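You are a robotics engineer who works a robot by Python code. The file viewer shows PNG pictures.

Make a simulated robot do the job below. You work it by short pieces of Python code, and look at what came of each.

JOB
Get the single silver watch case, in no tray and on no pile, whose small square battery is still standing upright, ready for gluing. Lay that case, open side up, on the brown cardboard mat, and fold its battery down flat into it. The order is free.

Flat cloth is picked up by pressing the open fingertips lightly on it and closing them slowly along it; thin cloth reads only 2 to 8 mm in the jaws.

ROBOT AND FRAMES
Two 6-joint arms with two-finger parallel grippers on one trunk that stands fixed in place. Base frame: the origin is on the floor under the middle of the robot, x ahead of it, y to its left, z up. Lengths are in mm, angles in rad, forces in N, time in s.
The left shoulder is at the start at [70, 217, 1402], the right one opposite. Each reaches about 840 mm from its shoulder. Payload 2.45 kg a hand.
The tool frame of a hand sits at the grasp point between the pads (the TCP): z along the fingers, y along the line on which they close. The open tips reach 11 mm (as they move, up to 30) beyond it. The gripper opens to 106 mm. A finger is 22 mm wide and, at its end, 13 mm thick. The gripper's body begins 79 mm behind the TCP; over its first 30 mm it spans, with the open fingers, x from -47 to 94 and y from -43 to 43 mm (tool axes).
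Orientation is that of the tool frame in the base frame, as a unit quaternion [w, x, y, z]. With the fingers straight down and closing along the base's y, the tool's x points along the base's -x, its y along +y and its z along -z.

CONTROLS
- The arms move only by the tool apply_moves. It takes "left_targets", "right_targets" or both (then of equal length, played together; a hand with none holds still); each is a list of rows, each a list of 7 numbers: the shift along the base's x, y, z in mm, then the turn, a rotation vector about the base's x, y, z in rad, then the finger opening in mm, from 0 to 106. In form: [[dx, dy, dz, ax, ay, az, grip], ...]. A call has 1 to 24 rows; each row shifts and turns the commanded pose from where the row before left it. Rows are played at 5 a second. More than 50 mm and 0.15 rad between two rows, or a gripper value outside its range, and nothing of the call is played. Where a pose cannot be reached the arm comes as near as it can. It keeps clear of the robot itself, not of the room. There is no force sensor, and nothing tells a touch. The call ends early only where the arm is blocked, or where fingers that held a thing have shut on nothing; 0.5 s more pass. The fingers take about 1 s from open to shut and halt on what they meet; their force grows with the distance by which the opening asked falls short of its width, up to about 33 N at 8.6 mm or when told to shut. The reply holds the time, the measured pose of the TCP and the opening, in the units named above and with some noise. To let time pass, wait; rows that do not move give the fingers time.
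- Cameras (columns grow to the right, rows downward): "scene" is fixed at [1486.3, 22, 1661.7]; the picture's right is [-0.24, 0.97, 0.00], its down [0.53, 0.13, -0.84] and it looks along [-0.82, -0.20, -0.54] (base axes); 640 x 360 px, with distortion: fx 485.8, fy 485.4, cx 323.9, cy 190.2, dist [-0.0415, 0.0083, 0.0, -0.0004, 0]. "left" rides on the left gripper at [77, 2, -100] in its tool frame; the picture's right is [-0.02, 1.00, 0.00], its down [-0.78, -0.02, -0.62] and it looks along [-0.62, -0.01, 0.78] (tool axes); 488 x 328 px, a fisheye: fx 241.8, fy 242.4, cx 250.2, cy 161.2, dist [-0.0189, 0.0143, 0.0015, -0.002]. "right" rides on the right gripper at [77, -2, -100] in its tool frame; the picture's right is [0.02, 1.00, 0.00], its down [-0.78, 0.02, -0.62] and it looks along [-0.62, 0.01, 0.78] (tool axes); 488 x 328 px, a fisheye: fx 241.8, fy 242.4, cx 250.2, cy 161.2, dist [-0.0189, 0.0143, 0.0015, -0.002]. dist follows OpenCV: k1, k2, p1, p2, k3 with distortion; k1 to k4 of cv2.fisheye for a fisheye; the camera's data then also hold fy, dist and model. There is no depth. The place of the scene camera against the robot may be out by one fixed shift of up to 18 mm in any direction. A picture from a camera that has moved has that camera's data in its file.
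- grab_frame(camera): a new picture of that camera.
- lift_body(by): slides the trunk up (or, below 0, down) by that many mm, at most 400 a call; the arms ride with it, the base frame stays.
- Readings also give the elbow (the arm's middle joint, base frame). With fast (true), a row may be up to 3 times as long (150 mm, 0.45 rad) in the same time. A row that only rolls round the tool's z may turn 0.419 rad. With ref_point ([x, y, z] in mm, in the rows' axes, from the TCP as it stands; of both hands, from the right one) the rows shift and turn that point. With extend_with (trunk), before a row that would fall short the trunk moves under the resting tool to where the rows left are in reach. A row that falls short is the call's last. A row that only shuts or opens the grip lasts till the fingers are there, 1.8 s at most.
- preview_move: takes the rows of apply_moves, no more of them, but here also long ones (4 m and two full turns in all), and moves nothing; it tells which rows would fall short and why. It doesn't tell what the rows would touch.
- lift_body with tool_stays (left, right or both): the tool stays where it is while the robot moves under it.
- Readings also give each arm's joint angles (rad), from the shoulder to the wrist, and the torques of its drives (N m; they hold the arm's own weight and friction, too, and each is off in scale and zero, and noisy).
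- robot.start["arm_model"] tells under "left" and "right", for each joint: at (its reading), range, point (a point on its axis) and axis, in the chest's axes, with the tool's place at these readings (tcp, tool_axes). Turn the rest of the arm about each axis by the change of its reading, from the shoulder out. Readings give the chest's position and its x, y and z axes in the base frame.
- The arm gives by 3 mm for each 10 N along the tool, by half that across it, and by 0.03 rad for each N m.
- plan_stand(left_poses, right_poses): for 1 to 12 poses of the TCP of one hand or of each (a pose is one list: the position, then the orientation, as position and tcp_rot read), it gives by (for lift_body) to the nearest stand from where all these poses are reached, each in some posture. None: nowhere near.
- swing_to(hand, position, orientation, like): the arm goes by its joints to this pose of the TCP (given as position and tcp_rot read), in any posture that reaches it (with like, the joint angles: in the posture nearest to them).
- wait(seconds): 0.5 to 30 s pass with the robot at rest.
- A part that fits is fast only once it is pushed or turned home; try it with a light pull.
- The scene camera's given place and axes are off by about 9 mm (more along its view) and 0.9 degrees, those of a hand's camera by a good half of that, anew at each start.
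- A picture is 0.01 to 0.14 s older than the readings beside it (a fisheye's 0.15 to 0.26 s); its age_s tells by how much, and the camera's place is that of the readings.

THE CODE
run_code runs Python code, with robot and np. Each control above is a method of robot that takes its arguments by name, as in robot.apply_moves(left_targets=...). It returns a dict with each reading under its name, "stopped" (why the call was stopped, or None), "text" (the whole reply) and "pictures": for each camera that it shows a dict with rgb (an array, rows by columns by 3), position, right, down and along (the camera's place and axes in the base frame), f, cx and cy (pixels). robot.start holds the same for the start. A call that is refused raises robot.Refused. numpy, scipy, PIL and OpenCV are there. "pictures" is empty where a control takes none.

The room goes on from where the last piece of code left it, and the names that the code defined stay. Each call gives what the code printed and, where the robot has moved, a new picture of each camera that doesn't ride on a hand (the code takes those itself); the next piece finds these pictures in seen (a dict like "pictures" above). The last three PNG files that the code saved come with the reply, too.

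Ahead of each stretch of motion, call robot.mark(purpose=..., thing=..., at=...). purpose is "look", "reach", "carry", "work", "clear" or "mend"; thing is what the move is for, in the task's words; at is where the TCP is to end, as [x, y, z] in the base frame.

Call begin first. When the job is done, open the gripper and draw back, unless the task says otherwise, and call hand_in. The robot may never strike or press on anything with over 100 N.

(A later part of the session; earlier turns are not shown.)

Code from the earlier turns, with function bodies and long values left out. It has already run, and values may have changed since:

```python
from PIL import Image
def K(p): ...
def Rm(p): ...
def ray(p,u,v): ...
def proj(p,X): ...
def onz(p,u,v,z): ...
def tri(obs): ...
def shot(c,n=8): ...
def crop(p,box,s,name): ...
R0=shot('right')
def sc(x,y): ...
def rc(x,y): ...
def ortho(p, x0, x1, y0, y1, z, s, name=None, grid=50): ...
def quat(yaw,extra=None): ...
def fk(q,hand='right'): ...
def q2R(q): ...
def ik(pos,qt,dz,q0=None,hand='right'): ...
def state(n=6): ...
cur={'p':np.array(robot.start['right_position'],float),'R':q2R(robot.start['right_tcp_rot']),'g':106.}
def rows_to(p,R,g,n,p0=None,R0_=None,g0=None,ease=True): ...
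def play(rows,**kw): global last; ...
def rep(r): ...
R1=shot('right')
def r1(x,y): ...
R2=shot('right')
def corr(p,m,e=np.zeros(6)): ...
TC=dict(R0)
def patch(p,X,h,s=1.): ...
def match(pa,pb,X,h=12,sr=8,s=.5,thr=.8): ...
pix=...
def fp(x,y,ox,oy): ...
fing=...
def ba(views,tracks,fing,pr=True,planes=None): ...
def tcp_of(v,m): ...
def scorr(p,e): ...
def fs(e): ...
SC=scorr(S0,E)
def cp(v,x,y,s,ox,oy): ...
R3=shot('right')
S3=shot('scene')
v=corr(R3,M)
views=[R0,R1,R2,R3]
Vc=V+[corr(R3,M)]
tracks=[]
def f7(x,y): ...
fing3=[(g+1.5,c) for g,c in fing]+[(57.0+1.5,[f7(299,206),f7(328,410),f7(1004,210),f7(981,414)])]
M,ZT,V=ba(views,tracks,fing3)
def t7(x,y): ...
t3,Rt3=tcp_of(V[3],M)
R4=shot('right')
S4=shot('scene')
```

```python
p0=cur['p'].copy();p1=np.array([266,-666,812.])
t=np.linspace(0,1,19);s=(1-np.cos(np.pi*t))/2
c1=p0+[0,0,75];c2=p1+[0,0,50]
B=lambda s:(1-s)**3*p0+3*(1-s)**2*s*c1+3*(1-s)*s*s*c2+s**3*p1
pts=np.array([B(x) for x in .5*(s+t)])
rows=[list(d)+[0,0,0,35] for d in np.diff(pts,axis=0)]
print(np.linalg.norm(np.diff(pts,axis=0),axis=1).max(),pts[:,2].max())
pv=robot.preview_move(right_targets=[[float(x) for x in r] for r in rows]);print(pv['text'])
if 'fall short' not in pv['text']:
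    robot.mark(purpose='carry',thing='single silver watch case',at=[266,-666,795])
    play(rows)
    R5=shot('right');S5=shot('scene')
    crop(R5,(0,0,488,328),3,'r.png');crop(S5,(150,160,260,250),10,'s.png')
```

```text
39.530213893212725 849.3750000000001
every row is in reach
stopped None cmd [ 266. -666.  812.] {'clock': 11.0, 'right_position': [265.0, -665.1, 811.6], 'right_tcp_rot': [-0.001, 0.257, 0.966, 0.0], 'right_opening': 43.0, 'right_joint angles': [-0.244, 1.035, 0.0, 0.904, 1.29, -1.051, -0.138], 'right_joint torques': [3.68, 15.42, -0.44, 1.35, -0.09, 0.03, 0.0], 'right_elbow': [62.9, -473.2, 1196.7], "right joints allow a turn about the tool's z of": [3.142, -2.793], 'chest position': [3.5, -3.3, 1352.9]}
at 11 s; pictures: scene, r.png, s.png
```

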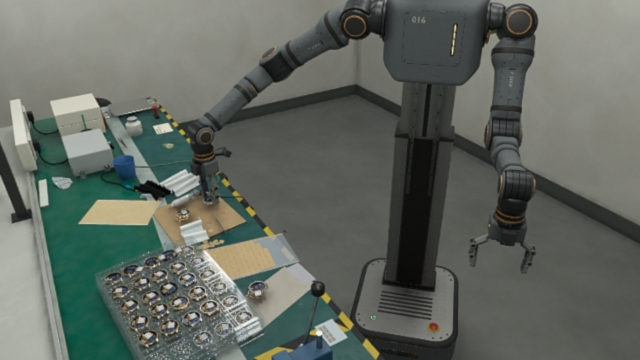

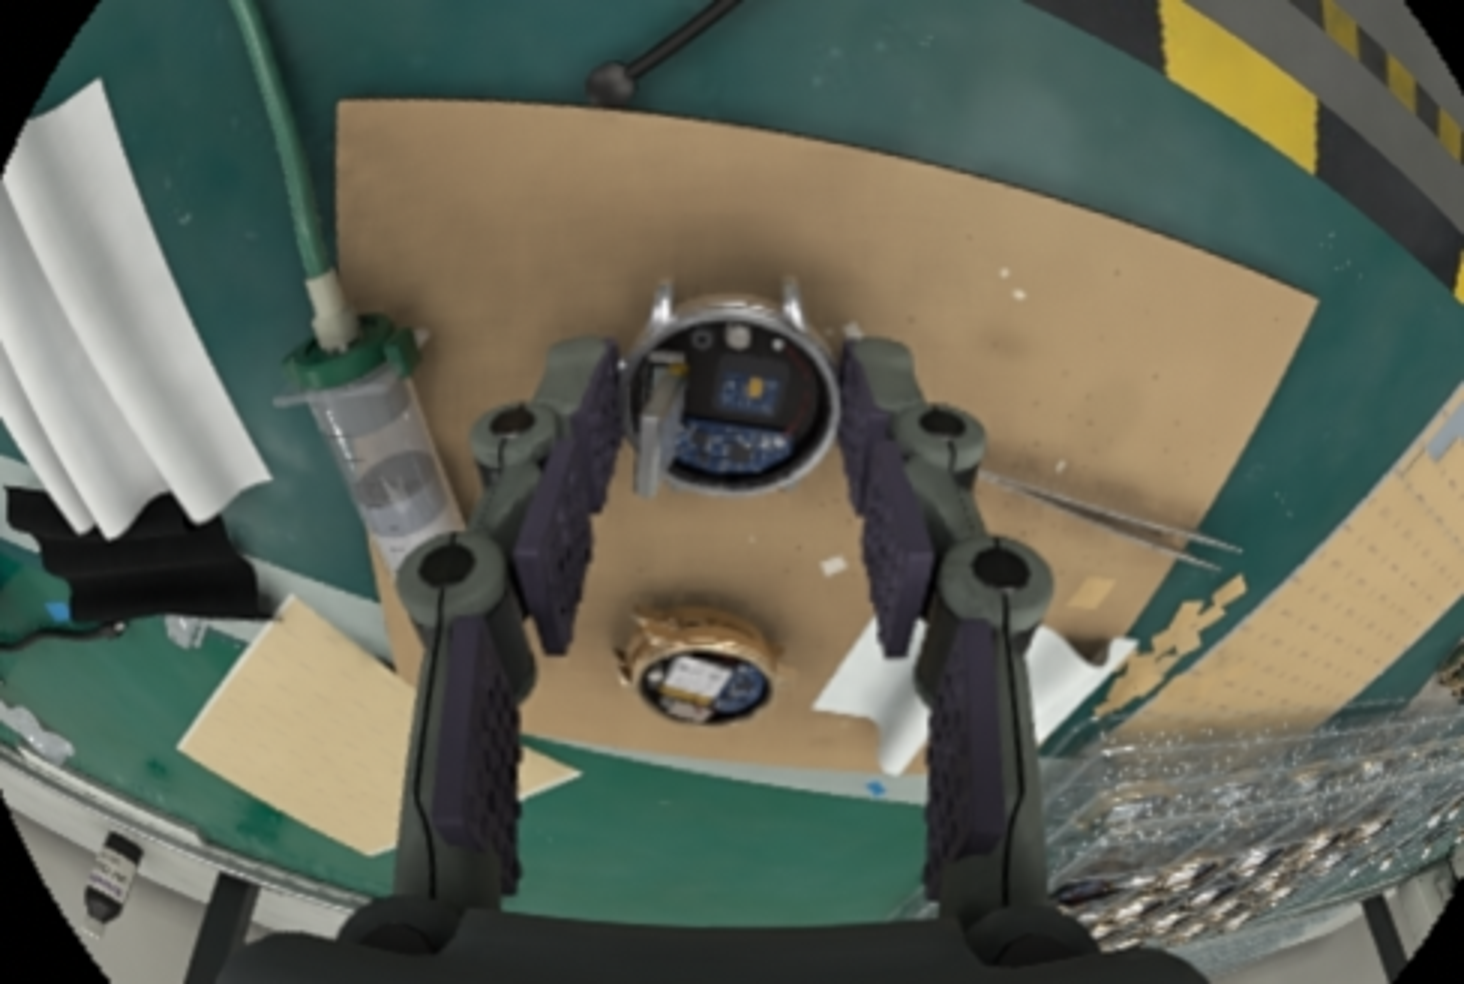

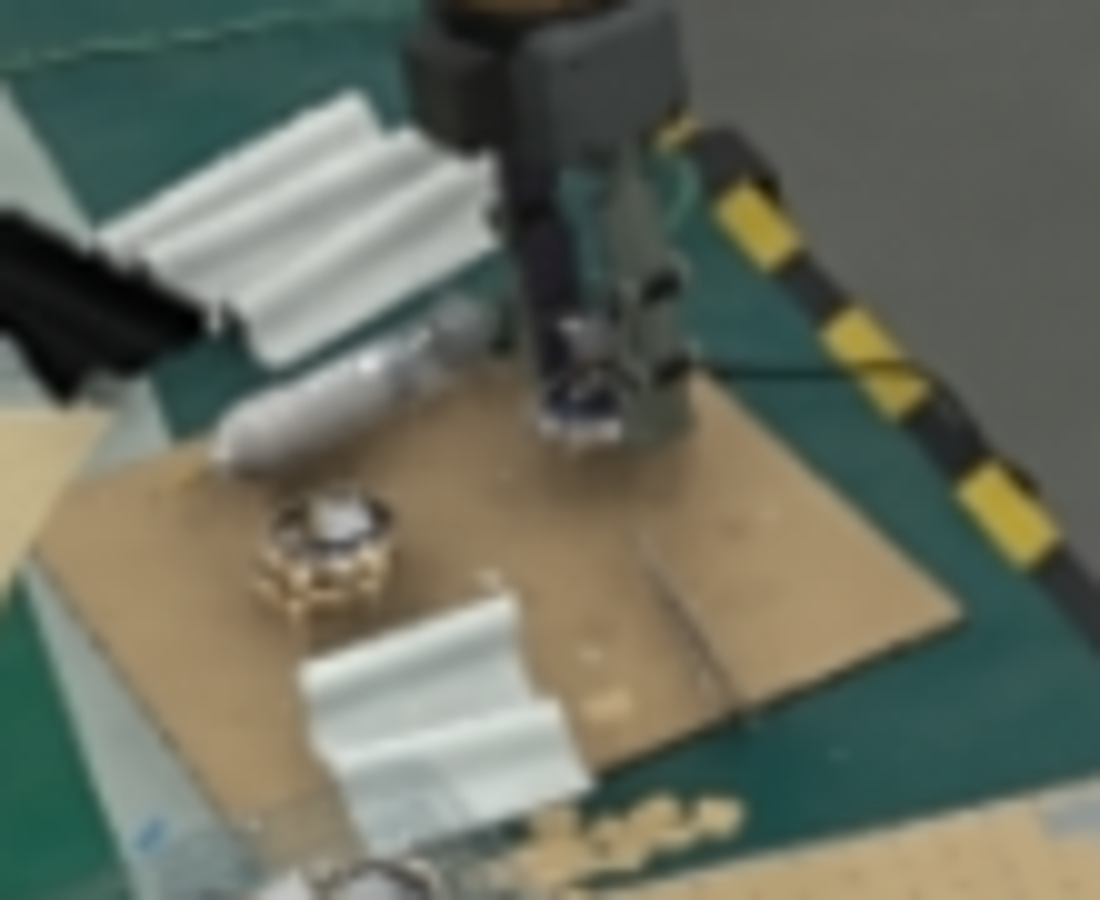

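```python
v5=corr(R5,M);Vc=V+[v5];views5=views+[R5];tr5=list(tracks);pl=[0]*len(tracks)
for (x,y),ism in [((1318,299),1),((1012,283),1),((833,566),1),((1092,592),1),((1061,466),1),((1003,345),1),((1316,174),0),((1167,75),0),((1328,240),0),((877,788),0),((582,773),0),((1283,503),0)]:
    uv=np.array([x/3-.5,y/3-.5]);X=onz(v5,*uv,ZT+3*ism);t={4:uv}
    for k in (0,1,2):
        m1=match(v5,Vc[k],X,h=8,sr=6,thr=.7)
        if m1 is not None:t[k]=m1
    if len(t)>1:
        tr5.append(t);pl.append(ism);print((x,y),ism,list(t),tri([(Vc[k],*u) for k,u in t.items()]))
M5,ZT5,V5=ba(views5,tr5,fing3,planes=pl)
print(tcp_of(V5[4],M5)[0],tcp_of(V5[3],M5)[0])
ortho(V5[4],170,400,-790,-540,763,4,'o.png',20);
```

```text
(1318, 299) 1 [4, 0] (array([ 322.483, -518.483,  761.817]), [0.6896355833808004, 0.6896355833807629])
(1012, 283) 1 [4, 0] (array([ 281.985, -603.162,  761.611]), [0.732810308432784, 0.7328103084327346])
(833, 566) 1 [4, 0] (array([ 340.653, -676.039,  761.677]), [0.7686257978842137, 0.7686257978840058])
(1092, 592) 1 [4, 0, 1, 2] (array([ 395.616, -608.068,  762.703]), [1.4259310739739648, 0.40108444517327074, 0.5365196437854552, 0.5094008738921898])
(1061, 466) 1 [4, 0, 1] (array([ 339.242, -606.589,  762.03 ]), [1.3935860673270297, 1.4872129919659396, 0.1789170971876497])
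(1003, 345) 1 [4, 0] (array([ 297.612, -610.066,  759.163]), [0.6660141524897297, 0.6660141524897295])
(1316, 174) 0 [4, 0] (array([ 288.916, -511.797,  757.835]), [0.7408709736397621, 0.7408709736396969])
(1167, 75) 0 [4, 0] (array([ 251.271, -549.925,  758.173]), [0.6059773250990177, 0.6059773250989444])
(877, 788) 0 [4, 0, 1, 2] (array([ 483.048, -718.057,  757.854]), [0.8542743139880309, 0.18823066423695714, 0.3846592823324053, 0.35367396523990785])
(582, 773) 0 [4, 0, 1] (array([ 409.64 , -824.619,  756.671]), [0.5293558260450574, 0.14094148654724764, 0.4266689566041106])
(1283, 503) 0 [4, 1, 2] (array([ 400.623, -531.781,  758.151]), [1.0352925614545059, 0.2910837760336076, 0.7487212902187458])
x [ -2.521   4.372   5.36   -8.568  -4.071   7.566 758.425  10.794   4.065
  10.704  23.091  28.995]
sd [0.269 0.253 0.753 1.3   1.438 1.721 0.946 0.121 0.217 0.682 0.79  0.807]
[[-0.585  0.012  0.265  0.198  0.091  0.096]
 [ 0.752 -1.23  -1.567 -1.31   0.176 -0.737]
 [ 0.131  1.362  0.265  1.068 -0.471  0.757]
 [-0.76   0.081  0.158  0.516  0.124 -0.457]
 [ 0.461 -0.225  0.88  -0.228 -0.207 -0.017]]
rms 0.6571846446773666 [-0.394  0.599 -0.366 -0.876 -1.05   0.774  0.426 -0.739  0.451  0.267
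  0.042 -0.224 -0.354  0.358  0.125 -0.001  0.553 -1.026  0.237  1.218
  0.583 -1.337 -0.242  1.005]
[ 265.299 -665.611  812.448] [ 530.428 -403.489  792.621]
at 11 s; pictures: o.png
```

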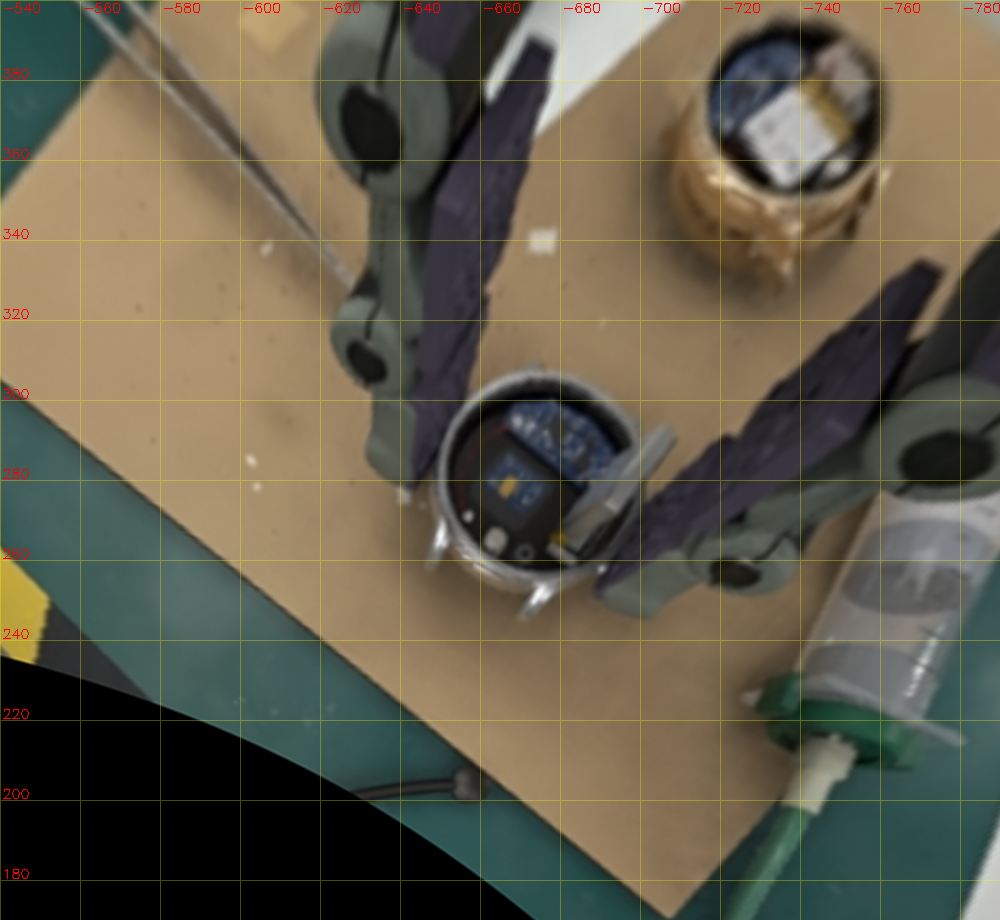

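```python
M=M5;ZM=ZT5+4.06
robot.mark(purpose='carry',thing='single silver watch case',at=[266,-666,796])
play(rows_to([266,-666,795.7],cur['R'],35,4))
R6=shot('right');S6=shot('scene')
crop(R6,(150,85,340,215),7,'r.png');crop(S6,(180,180,240,230),14,'s.png')
print(tcp_of(corr(R6,M),M)[0])
```

```text
stopped None cmd [ 266.  -666.   795.7] {'clock': 12.2, 'right_position': [265.8, -667.0, 795.6], 'right_tcp_rot': [-0.001, 0.259, 0.966, -0.001], 'right_opening': 43.0, 'right_joint angles': [-0.157, 0.976, 0.0, 0.813, 1.222, -1.051, -0.19], 'right_joint torques': [3.67, 14.64, -0.5, 1.88, 0.1, -0.04, -0.07], 'right_elbow': [72.8, -466.0, 1183.3], "right joints allow a turn about the tool's z of": [3.142, -2.793], 'chest position': [3.2, -2.8, 1353.0]}
[ 264.866 -665.724  796.11 ]
at 12 s; pictures: scene, r.png, s.png
```

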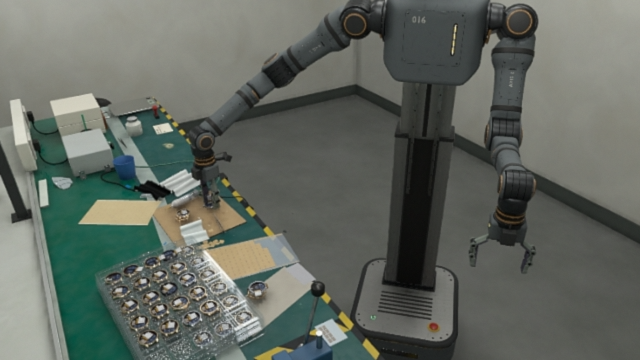

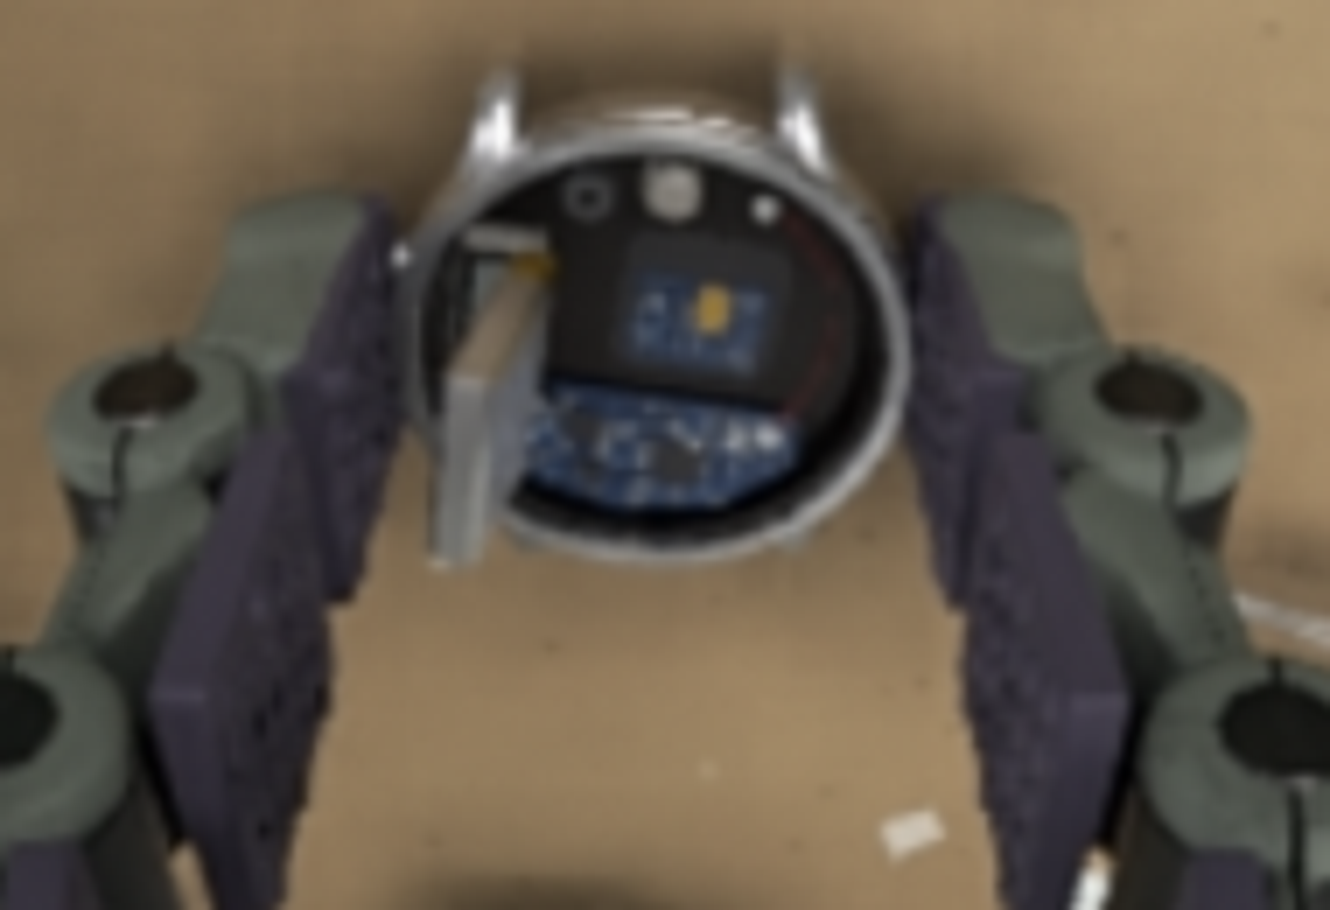

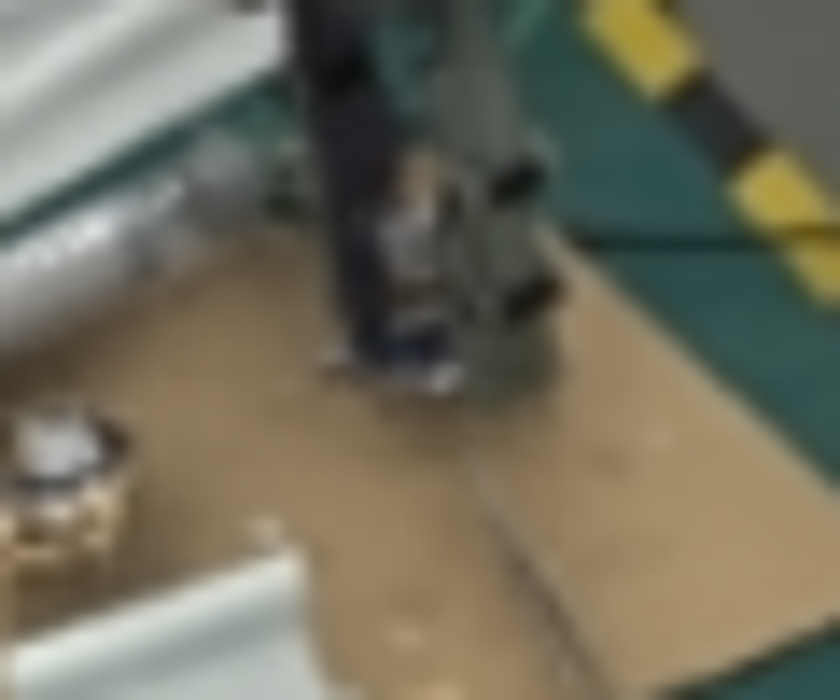

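```python
Pset=cur['p'].copy()
U=np.array([np.cos(np.radians(52.5)),np.sin(np.radians(52.5)),0]);H=Pset+[-9.2,-9.35,-24.5]   # hinge, in commanded coordinates
G=52.;TIP=29.5
def tcp_for(u,h): return H+U*(u+G/2)+[0,0,h+TIP]
robot.mark(purpose='clear',thing='single silver watch case',at=Pset.tolist())
play([[0,0,0,0,0,0,G]])
R7=shot('right')
tg=tcp_for(-6,19);print(tg-Pset)
robot.mark(purpose='reach',thing='battery',at=tg.tolist())
d=tg-Pset;yaw=np.radians(-7.5)
rows=[[d[0]*a,d[1]*a,d[2]*b,0,0,yaw*a,G] for a,b in [(0,.15),(.05,.3),(.25,.3),(.45,.18),(.25,.07)]]
play(rows)
R8=shot('right');S8=shot('scene')
crop(R7,(150,85,340,215),7,'r7.png');crop(R8,(150,65,340,195),7,'r.png');crop(S8,(180,175,240,225),14,'s.png')
print(tcp_of(corr(R8,M),M)[0])
```

```text
stopped None cmd [ 266.  -666.   795.7] {'clock': 13.0, 'right_position': [265.0, -666.6, 794.5], 'right_tcp_rot': [-0.001, 0.259, 0.966, -0.001], 'right_opening': 51.7, 'right_joint angles': [-0.154, 0.974, 0.0, 0.81, 1.22, -1.052, -0.194], 'right_joint torques': [3.5, 16.29, -0.49, 2.03, 0.02, -0.06, -0.02], 'right_elbow': [72.3, -465.9, 1182.3], "right joints allow a turn about the tool's z of": [3.142, -2.793], 'chest position': [3.4, -3.2, 1352.9]}
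[ 2.975  6.517 24.   ]
stopped None cmd [ 268.975 -659.483  819.7  ] {'clock': 14.9, 'right_position': [266.2, -658.7, 820.1], 'right_tcp_rot': [-0.001, 0.321, 0.947, -0.002], 'right_opening': 51.7, 'right_joint angles': [-0.304, 1.07, 0.0, 0.977, 1.318, -1.04, 0.051], 'right_joint torques': [3.14, 15.96, -0.48, 1.43, 0.06, -0.01, -0.05], 'right_elbow': [58.1, -480.5, 1208.2], "right joints allow a turn about the tool's z of": [2.967, -2.967], 'chest position': [3.4, -3.2, 1352.9]}
[ 267.622 -659.065  820.421]
at 15 s; pictures: scene, r7.png, r.png, s.png
```

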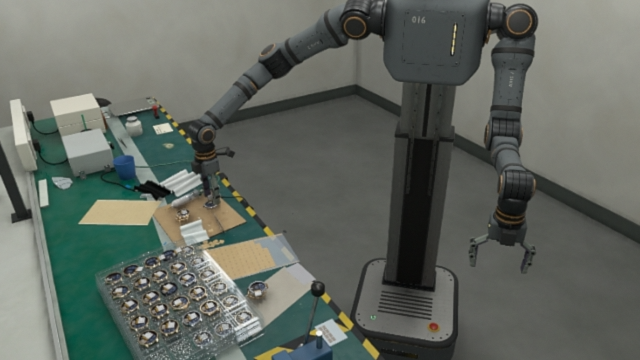

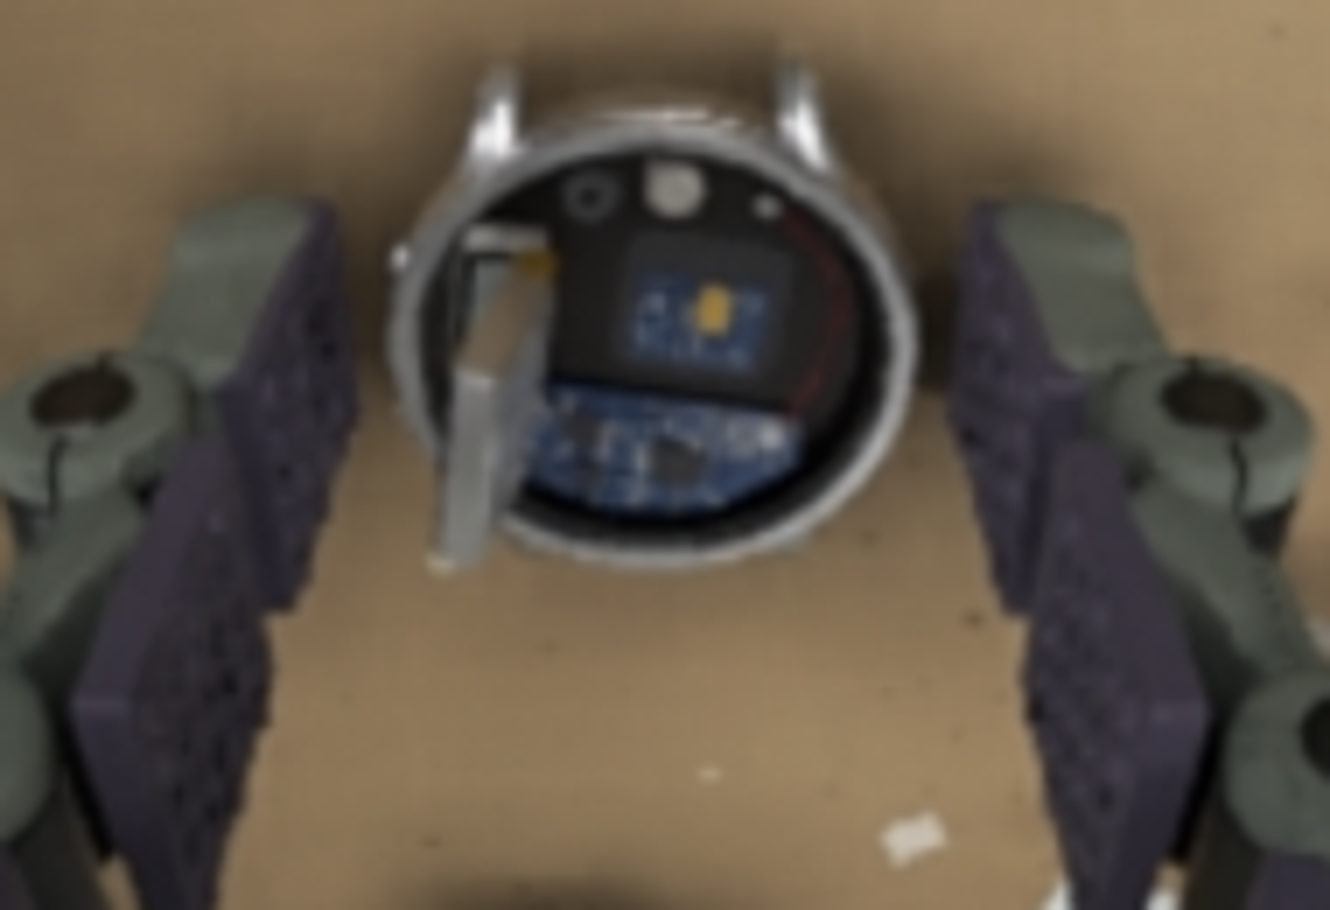

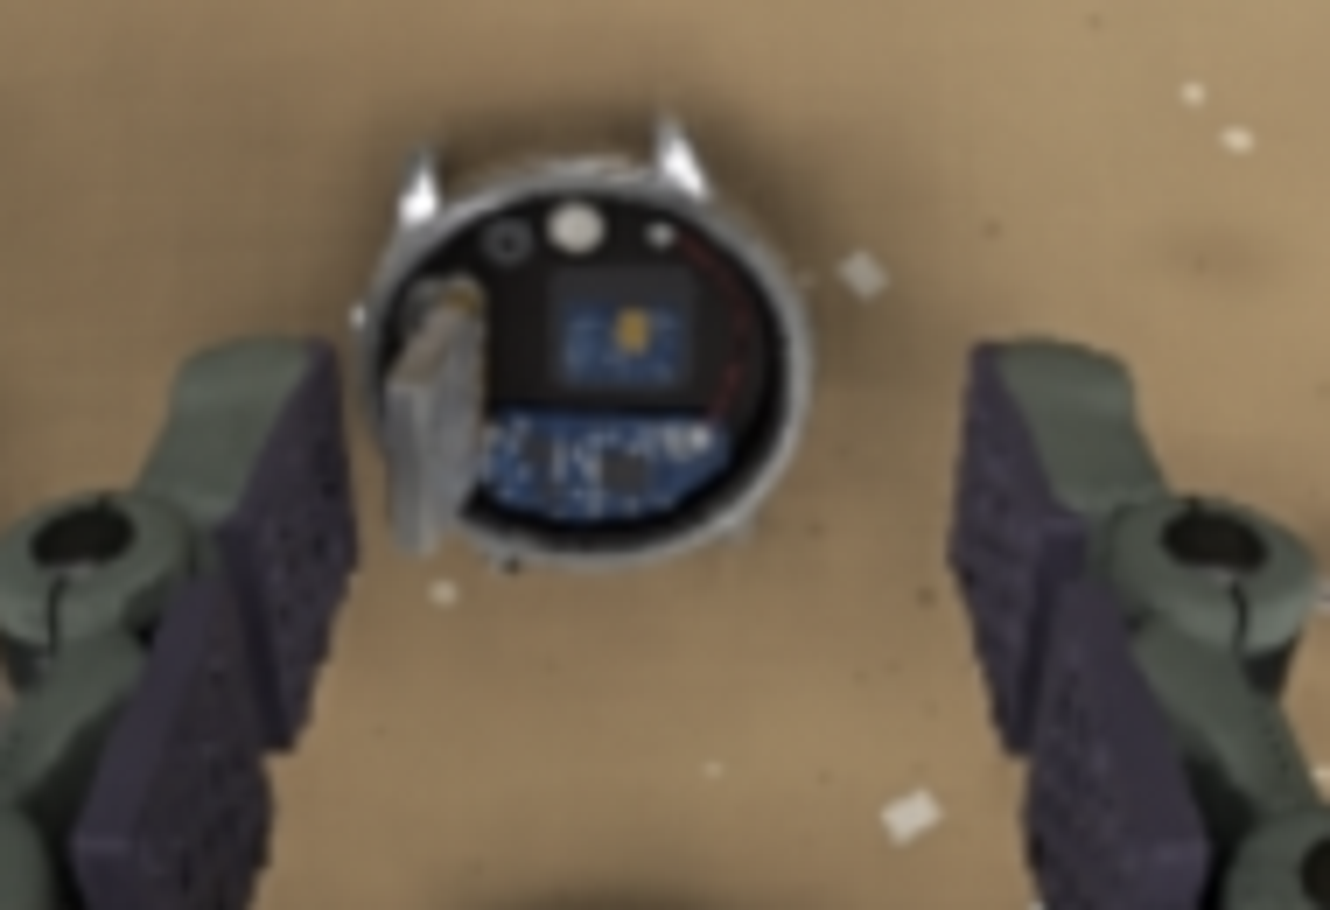

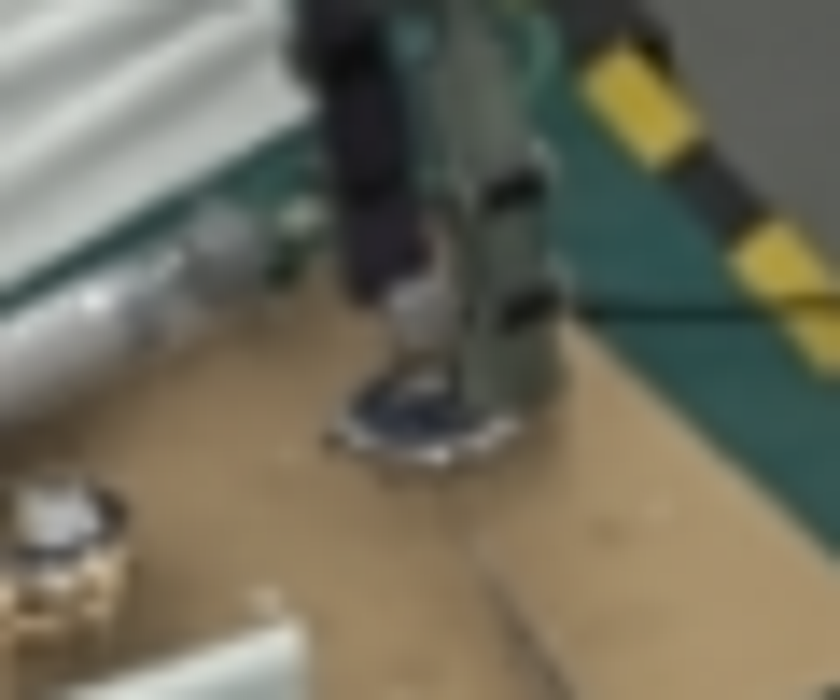

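```python
def arc(th,rho=19.):
    t=np.radians(th);return tcp_for(rho*np.sin(t)-2*np.cos(t),rho*np.cos(t)+2*np.sin(t))
def through(pts):
    P_=np.vstack([cur['p']]+list(pts));return [list(d)+[0,0,0,G] for d in np.diff(P_,axis=0)]
robot.mark(purpose='work',thing='battery',at=arc(88,18).tolist())
play(through([arc(a,18.7) for a in (-3,6,15,24,33,42)]))
R9=shot('right');S9=shot('scene')
crop(R9,(130,65,320,195),7,'r.png');crop(S9,(180,175,240,225),14,'s.png')
print(tcp_of(corr(R9,M),M)[0])
Image.fromarray(np.hstack([ortho(corr(r_,M),230,300,-700,-630,775,9,None,10) for r_ in (R8,R9)])).save('o.png')
```

```text
stopped None cmd [ 279.34  -645.975  815.935] {'clock': 16.5, 'right_position': [278.0, -645.6, 815.8], 'right_tcp_rot': [0.0, 0.321, 0.947, -0.001], 'right_opening': 51.7, 'right_joint angles': [-0.286, 1.047, 0.0, 1.012, 1.267, -1.052, 0.098], 'right_joint torques': [4.31, 14.83, -0.46, 1.27, -0.07, -0.11, -0.1], 'right_elbow': [58.1, -472.8, 1203.9], "right joints allow a turn about the tool's z of": [2.793, -2.967], 'chest position': [3.5, -3.1, 1352.9]}
[ 278.316 -644.206  816.569]
at 16 s; pictures: scene, r.png, s.png, o.png
```

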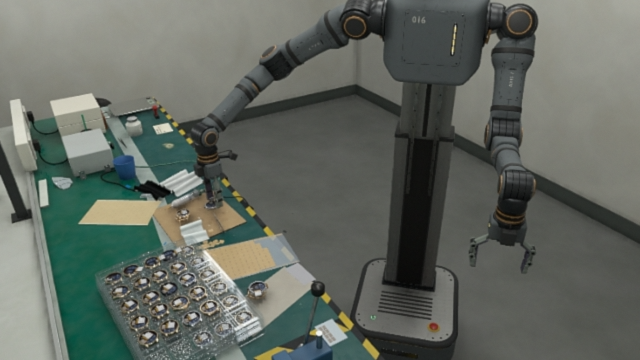

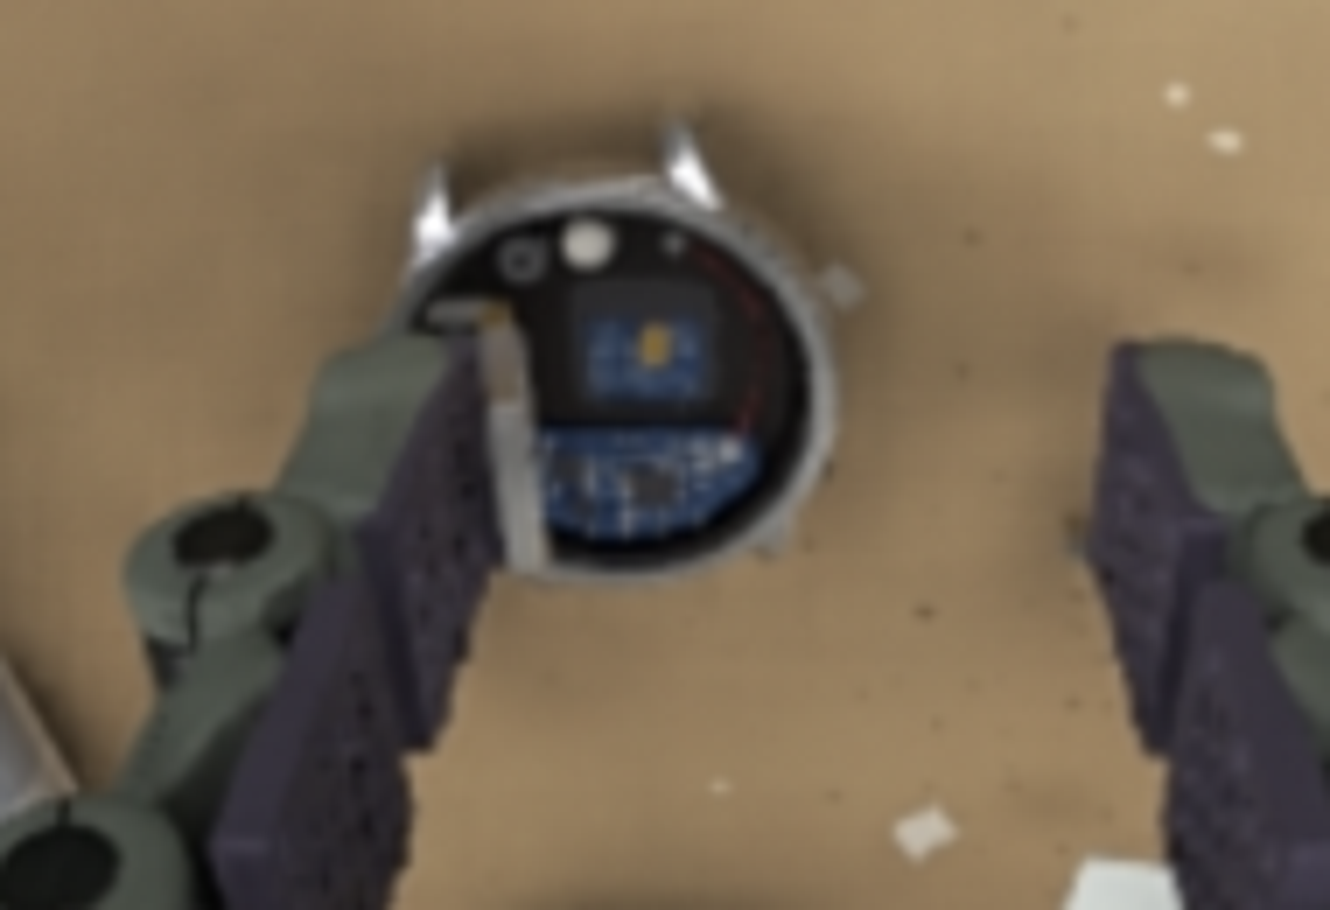

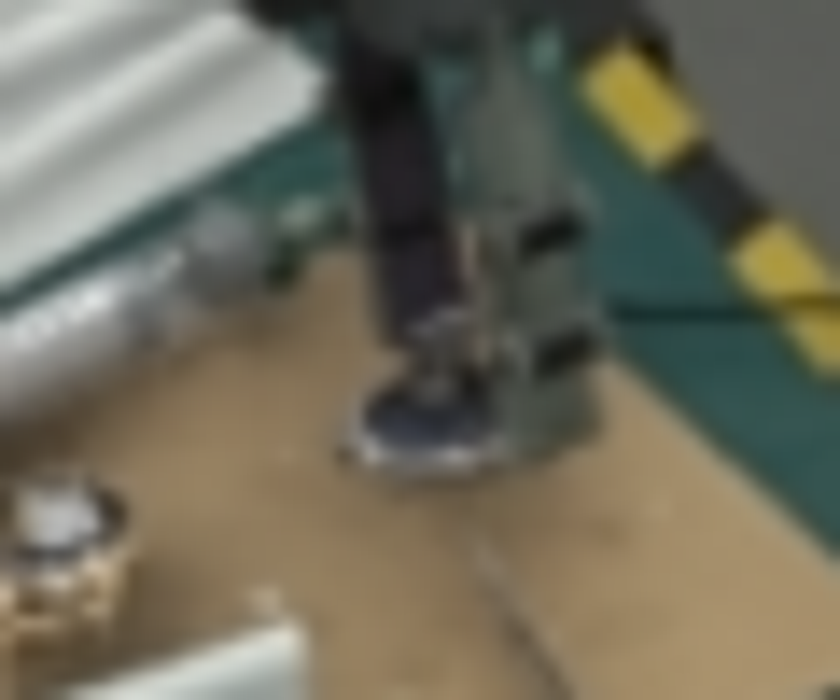

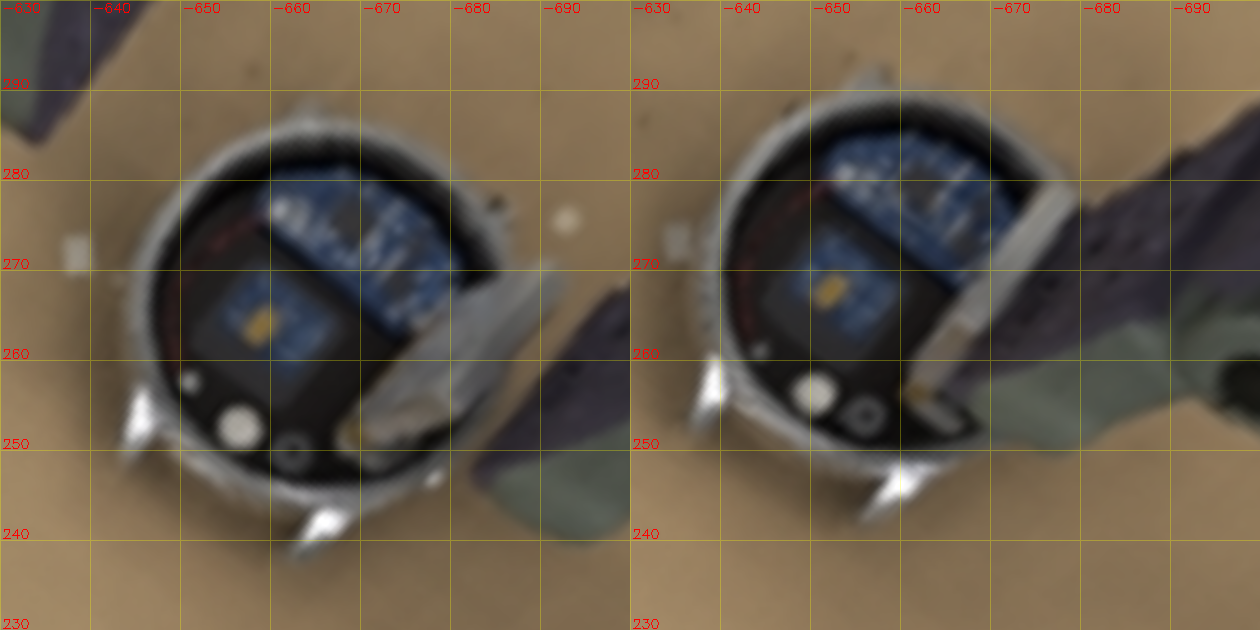

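```python
tc=corr(TC,M)
def onx(uv,x):
    d=ray(tc,*uv);return tc['position']+d*(x-tc['position'][0])/d[0]
def g7(x,y,ox=130,oy=65): return np.array([ox+x/7-.5,oy+y/7-.5])
print('R8 top',onx(g7(405,385,150),8.6),onx(g7(415,555,150),-8.6),'flex',onx(g7(462,298,150),8.0),'pad',onx(g7(335,343,150),10.8),onx(g7(360,552,150),-10.8))
print('R9 top',onx(g7(508,408),8.6),onx(g7(530,572),-8.6),'low',onx(g7(497,328),8.6),'flex',onx(g7(492,312),8.0),'pad',onx(g7(478,343),10.8),onx(g7(502,555),-10.8))
print('disc',onz(tc,*g7(576,227,150),22.7+24.2),onz(tc,*g7(587,244),22.7+20.4))
print('gold',onz(tc,*g7(632,332,150),26.4+24.2),onz(tc,*g7(654,345),26.4+20.4))
```

```text
R8 top [  8.6   -20.058  25.166] [ -8.6   -20.733  25.784] flex [  8.    -17.394  42.458] pad [ 10.8   -26.29   28.599] [-10.8   -26.46   29.475]
R9 top [  8.6   -22.53   21.456] [ -8.6   -22.588  23.225] low [  8.6   -25.816  35.618] flex [  8.    -27.077  40.01 ] pad [ 10.8   -26.032  28.587] [-10.8 -26.2  29. ]
disc [12.95  -7.247 46.9  ] [ 13.092 -18.532  43.1  ]
gold [ 0.298 -2.384 50.6  ] [  0.897 -13.376  46.8  ]
at 16 s; pictures: none, as the robot has not moved
```

```python
H=cur['p']-U*27.8-[0,0,43.1];TIP=29.
def arc(th,rho):
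    t=np.radians(th);return tcp_for(rho*np.sin(t)-1.8*np.cos(t),rho*np.cos(t)+1.8*np.sin(t))
robot.mark(purpose='work',thing='battery',at=arc(90,12).tolist())
play(through([arc(a,r_) for a,r_ in ((24,13.5),(35,12.8),(46,12.3),(58,12))]))
R10=shot('right');S10=shot('scene')
crop(R10,(130,65,320,195),7,'r.png');crop(S10,(180,175,240,225),14,'s.png')
print(tcp_of(corr(R10,M),M)[0])
Image.fromarray(np.hstack([ortho(corr(r_,M),235,305,-695,-625,775,9,None,10) for r_ in (R9,R10)])).save('o.png')
```

```text
stopped None cmd [ 283.859 -640.086  809.721] {'clock': 17.8, 'right_position': [281.7, -639.9, 809.2], 'right_tcp_rot': [0.0, 0.32, 0.947, -0.001], 'right_opening': 51.7, 'right_joint angles': [-0.257, 1.016, 0.0, 1.004, 1.225, -1.059, 0.103], 'right_joint torques': [4.42, 14.75, -0.5, 1.53, -0.07, -0.11, -0.09], 'right_elbow': [59.5, -468.3, 1191.9], "right joints allow a turn about the tool's z of": [2.793, -2.967], 'chest position': [3.4, -3.1, 1352.9]}
[ 281.499 -639.42   808.866]
at 18 s; pictures: scene, r.png, s.png, o.png
```

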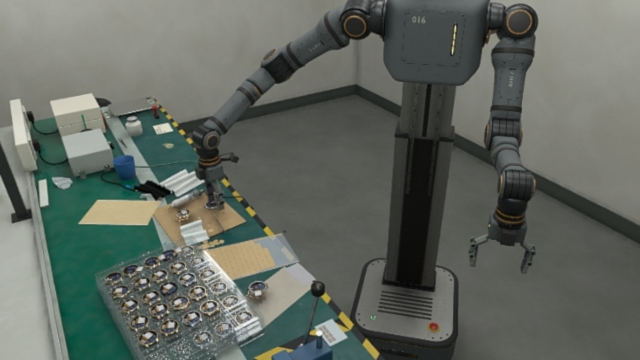

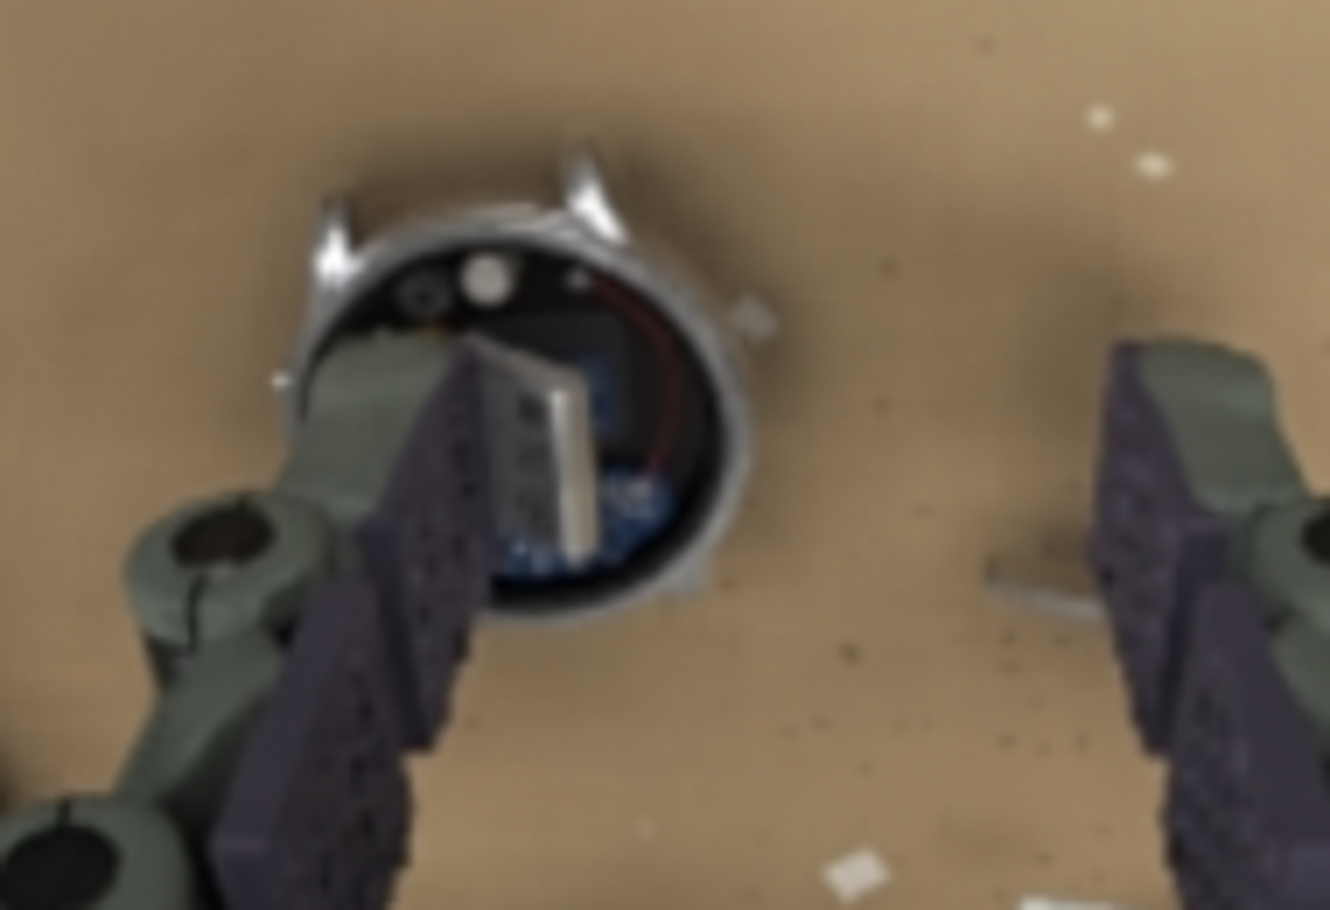

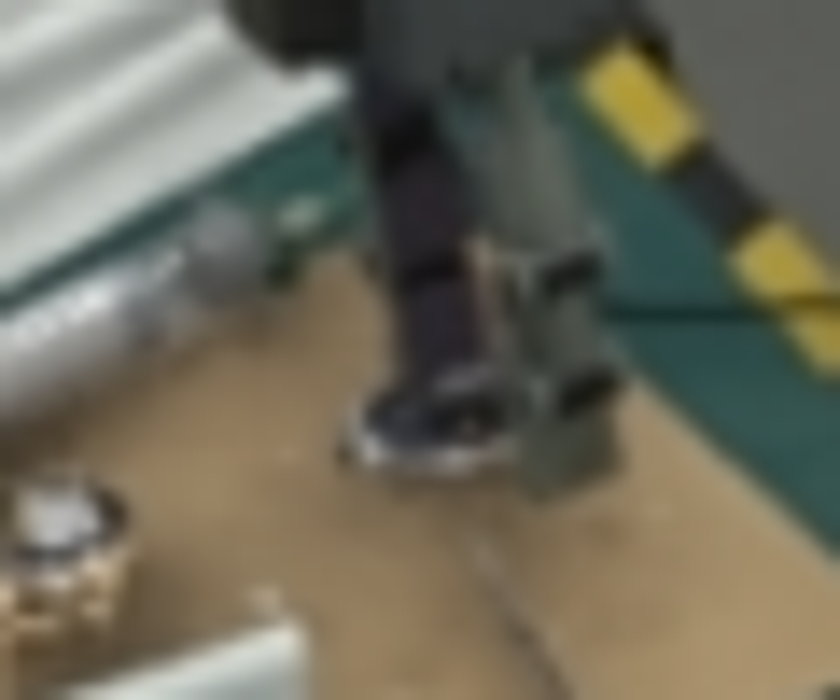

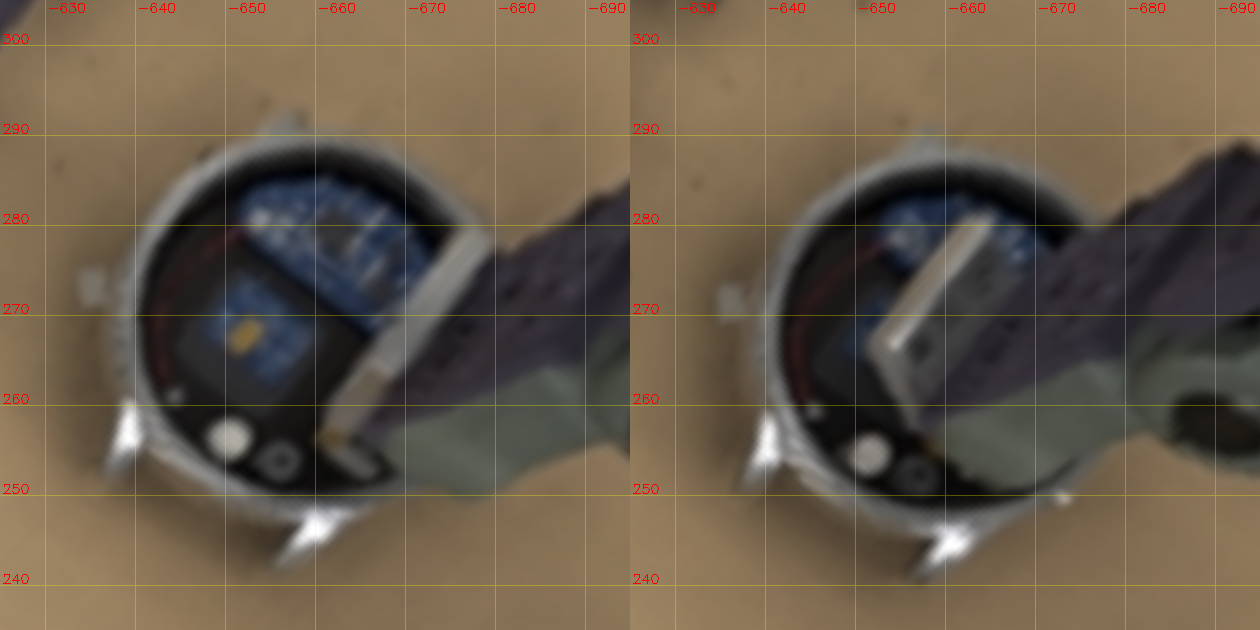

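```python
print('R10 top',onx(g7(568,385),8.6),onx(g7(582,558),-8.6),'low',onx(g7(478,342),8.6))
robot.mark(purpose='work',thing='battery',at=tcp_for(15,1.5).tolist())
play(through([tcp_for(11.5,6.6),tcp_for(13.8,4.8),tcp_for(15,3),tcp_for(15.3,1.5)]))
R11=shot('right');S11=shot('scene')
crop(R11,(110,65,300,195),7,'r.png');crop(S11,(180,175,240,225),14,'s.png')
print(tcp_of(corr(R11,M),M)[0])
```

```text
R10 top [  8.6   -18.153  25.116] [ -8.6   -18.29   25.319] low [  8.6   -27.047  33.032]
stopped None cmd [ 287.559 -635.265  803.335] {'clock': 19.0, 'right_position': [285.4, -635.1, 802.9], 'right_tcp_rot': [0.0, 0.32, 0.947, -0.001], 'right_opening': 51.7, 'right_joint angles': [-0.229, 0.99, 0.0, 0.993, 1.189, -1.066, 0.105], 'right_joint torques': [4.63, 14.65, -0.49, 1.83, -0.07, -0.06, -0.03], 'right_elbow': [61.3, -465.5, 1188.2], "right joints allow a turn about the tool's z of": [2.793, -2.967], 'chest position': [3.5, -3.1, 1352.9]}
[ 286.529 -633.608  803.056]
at 19 s; pictures: scene, r.png, s.png
```

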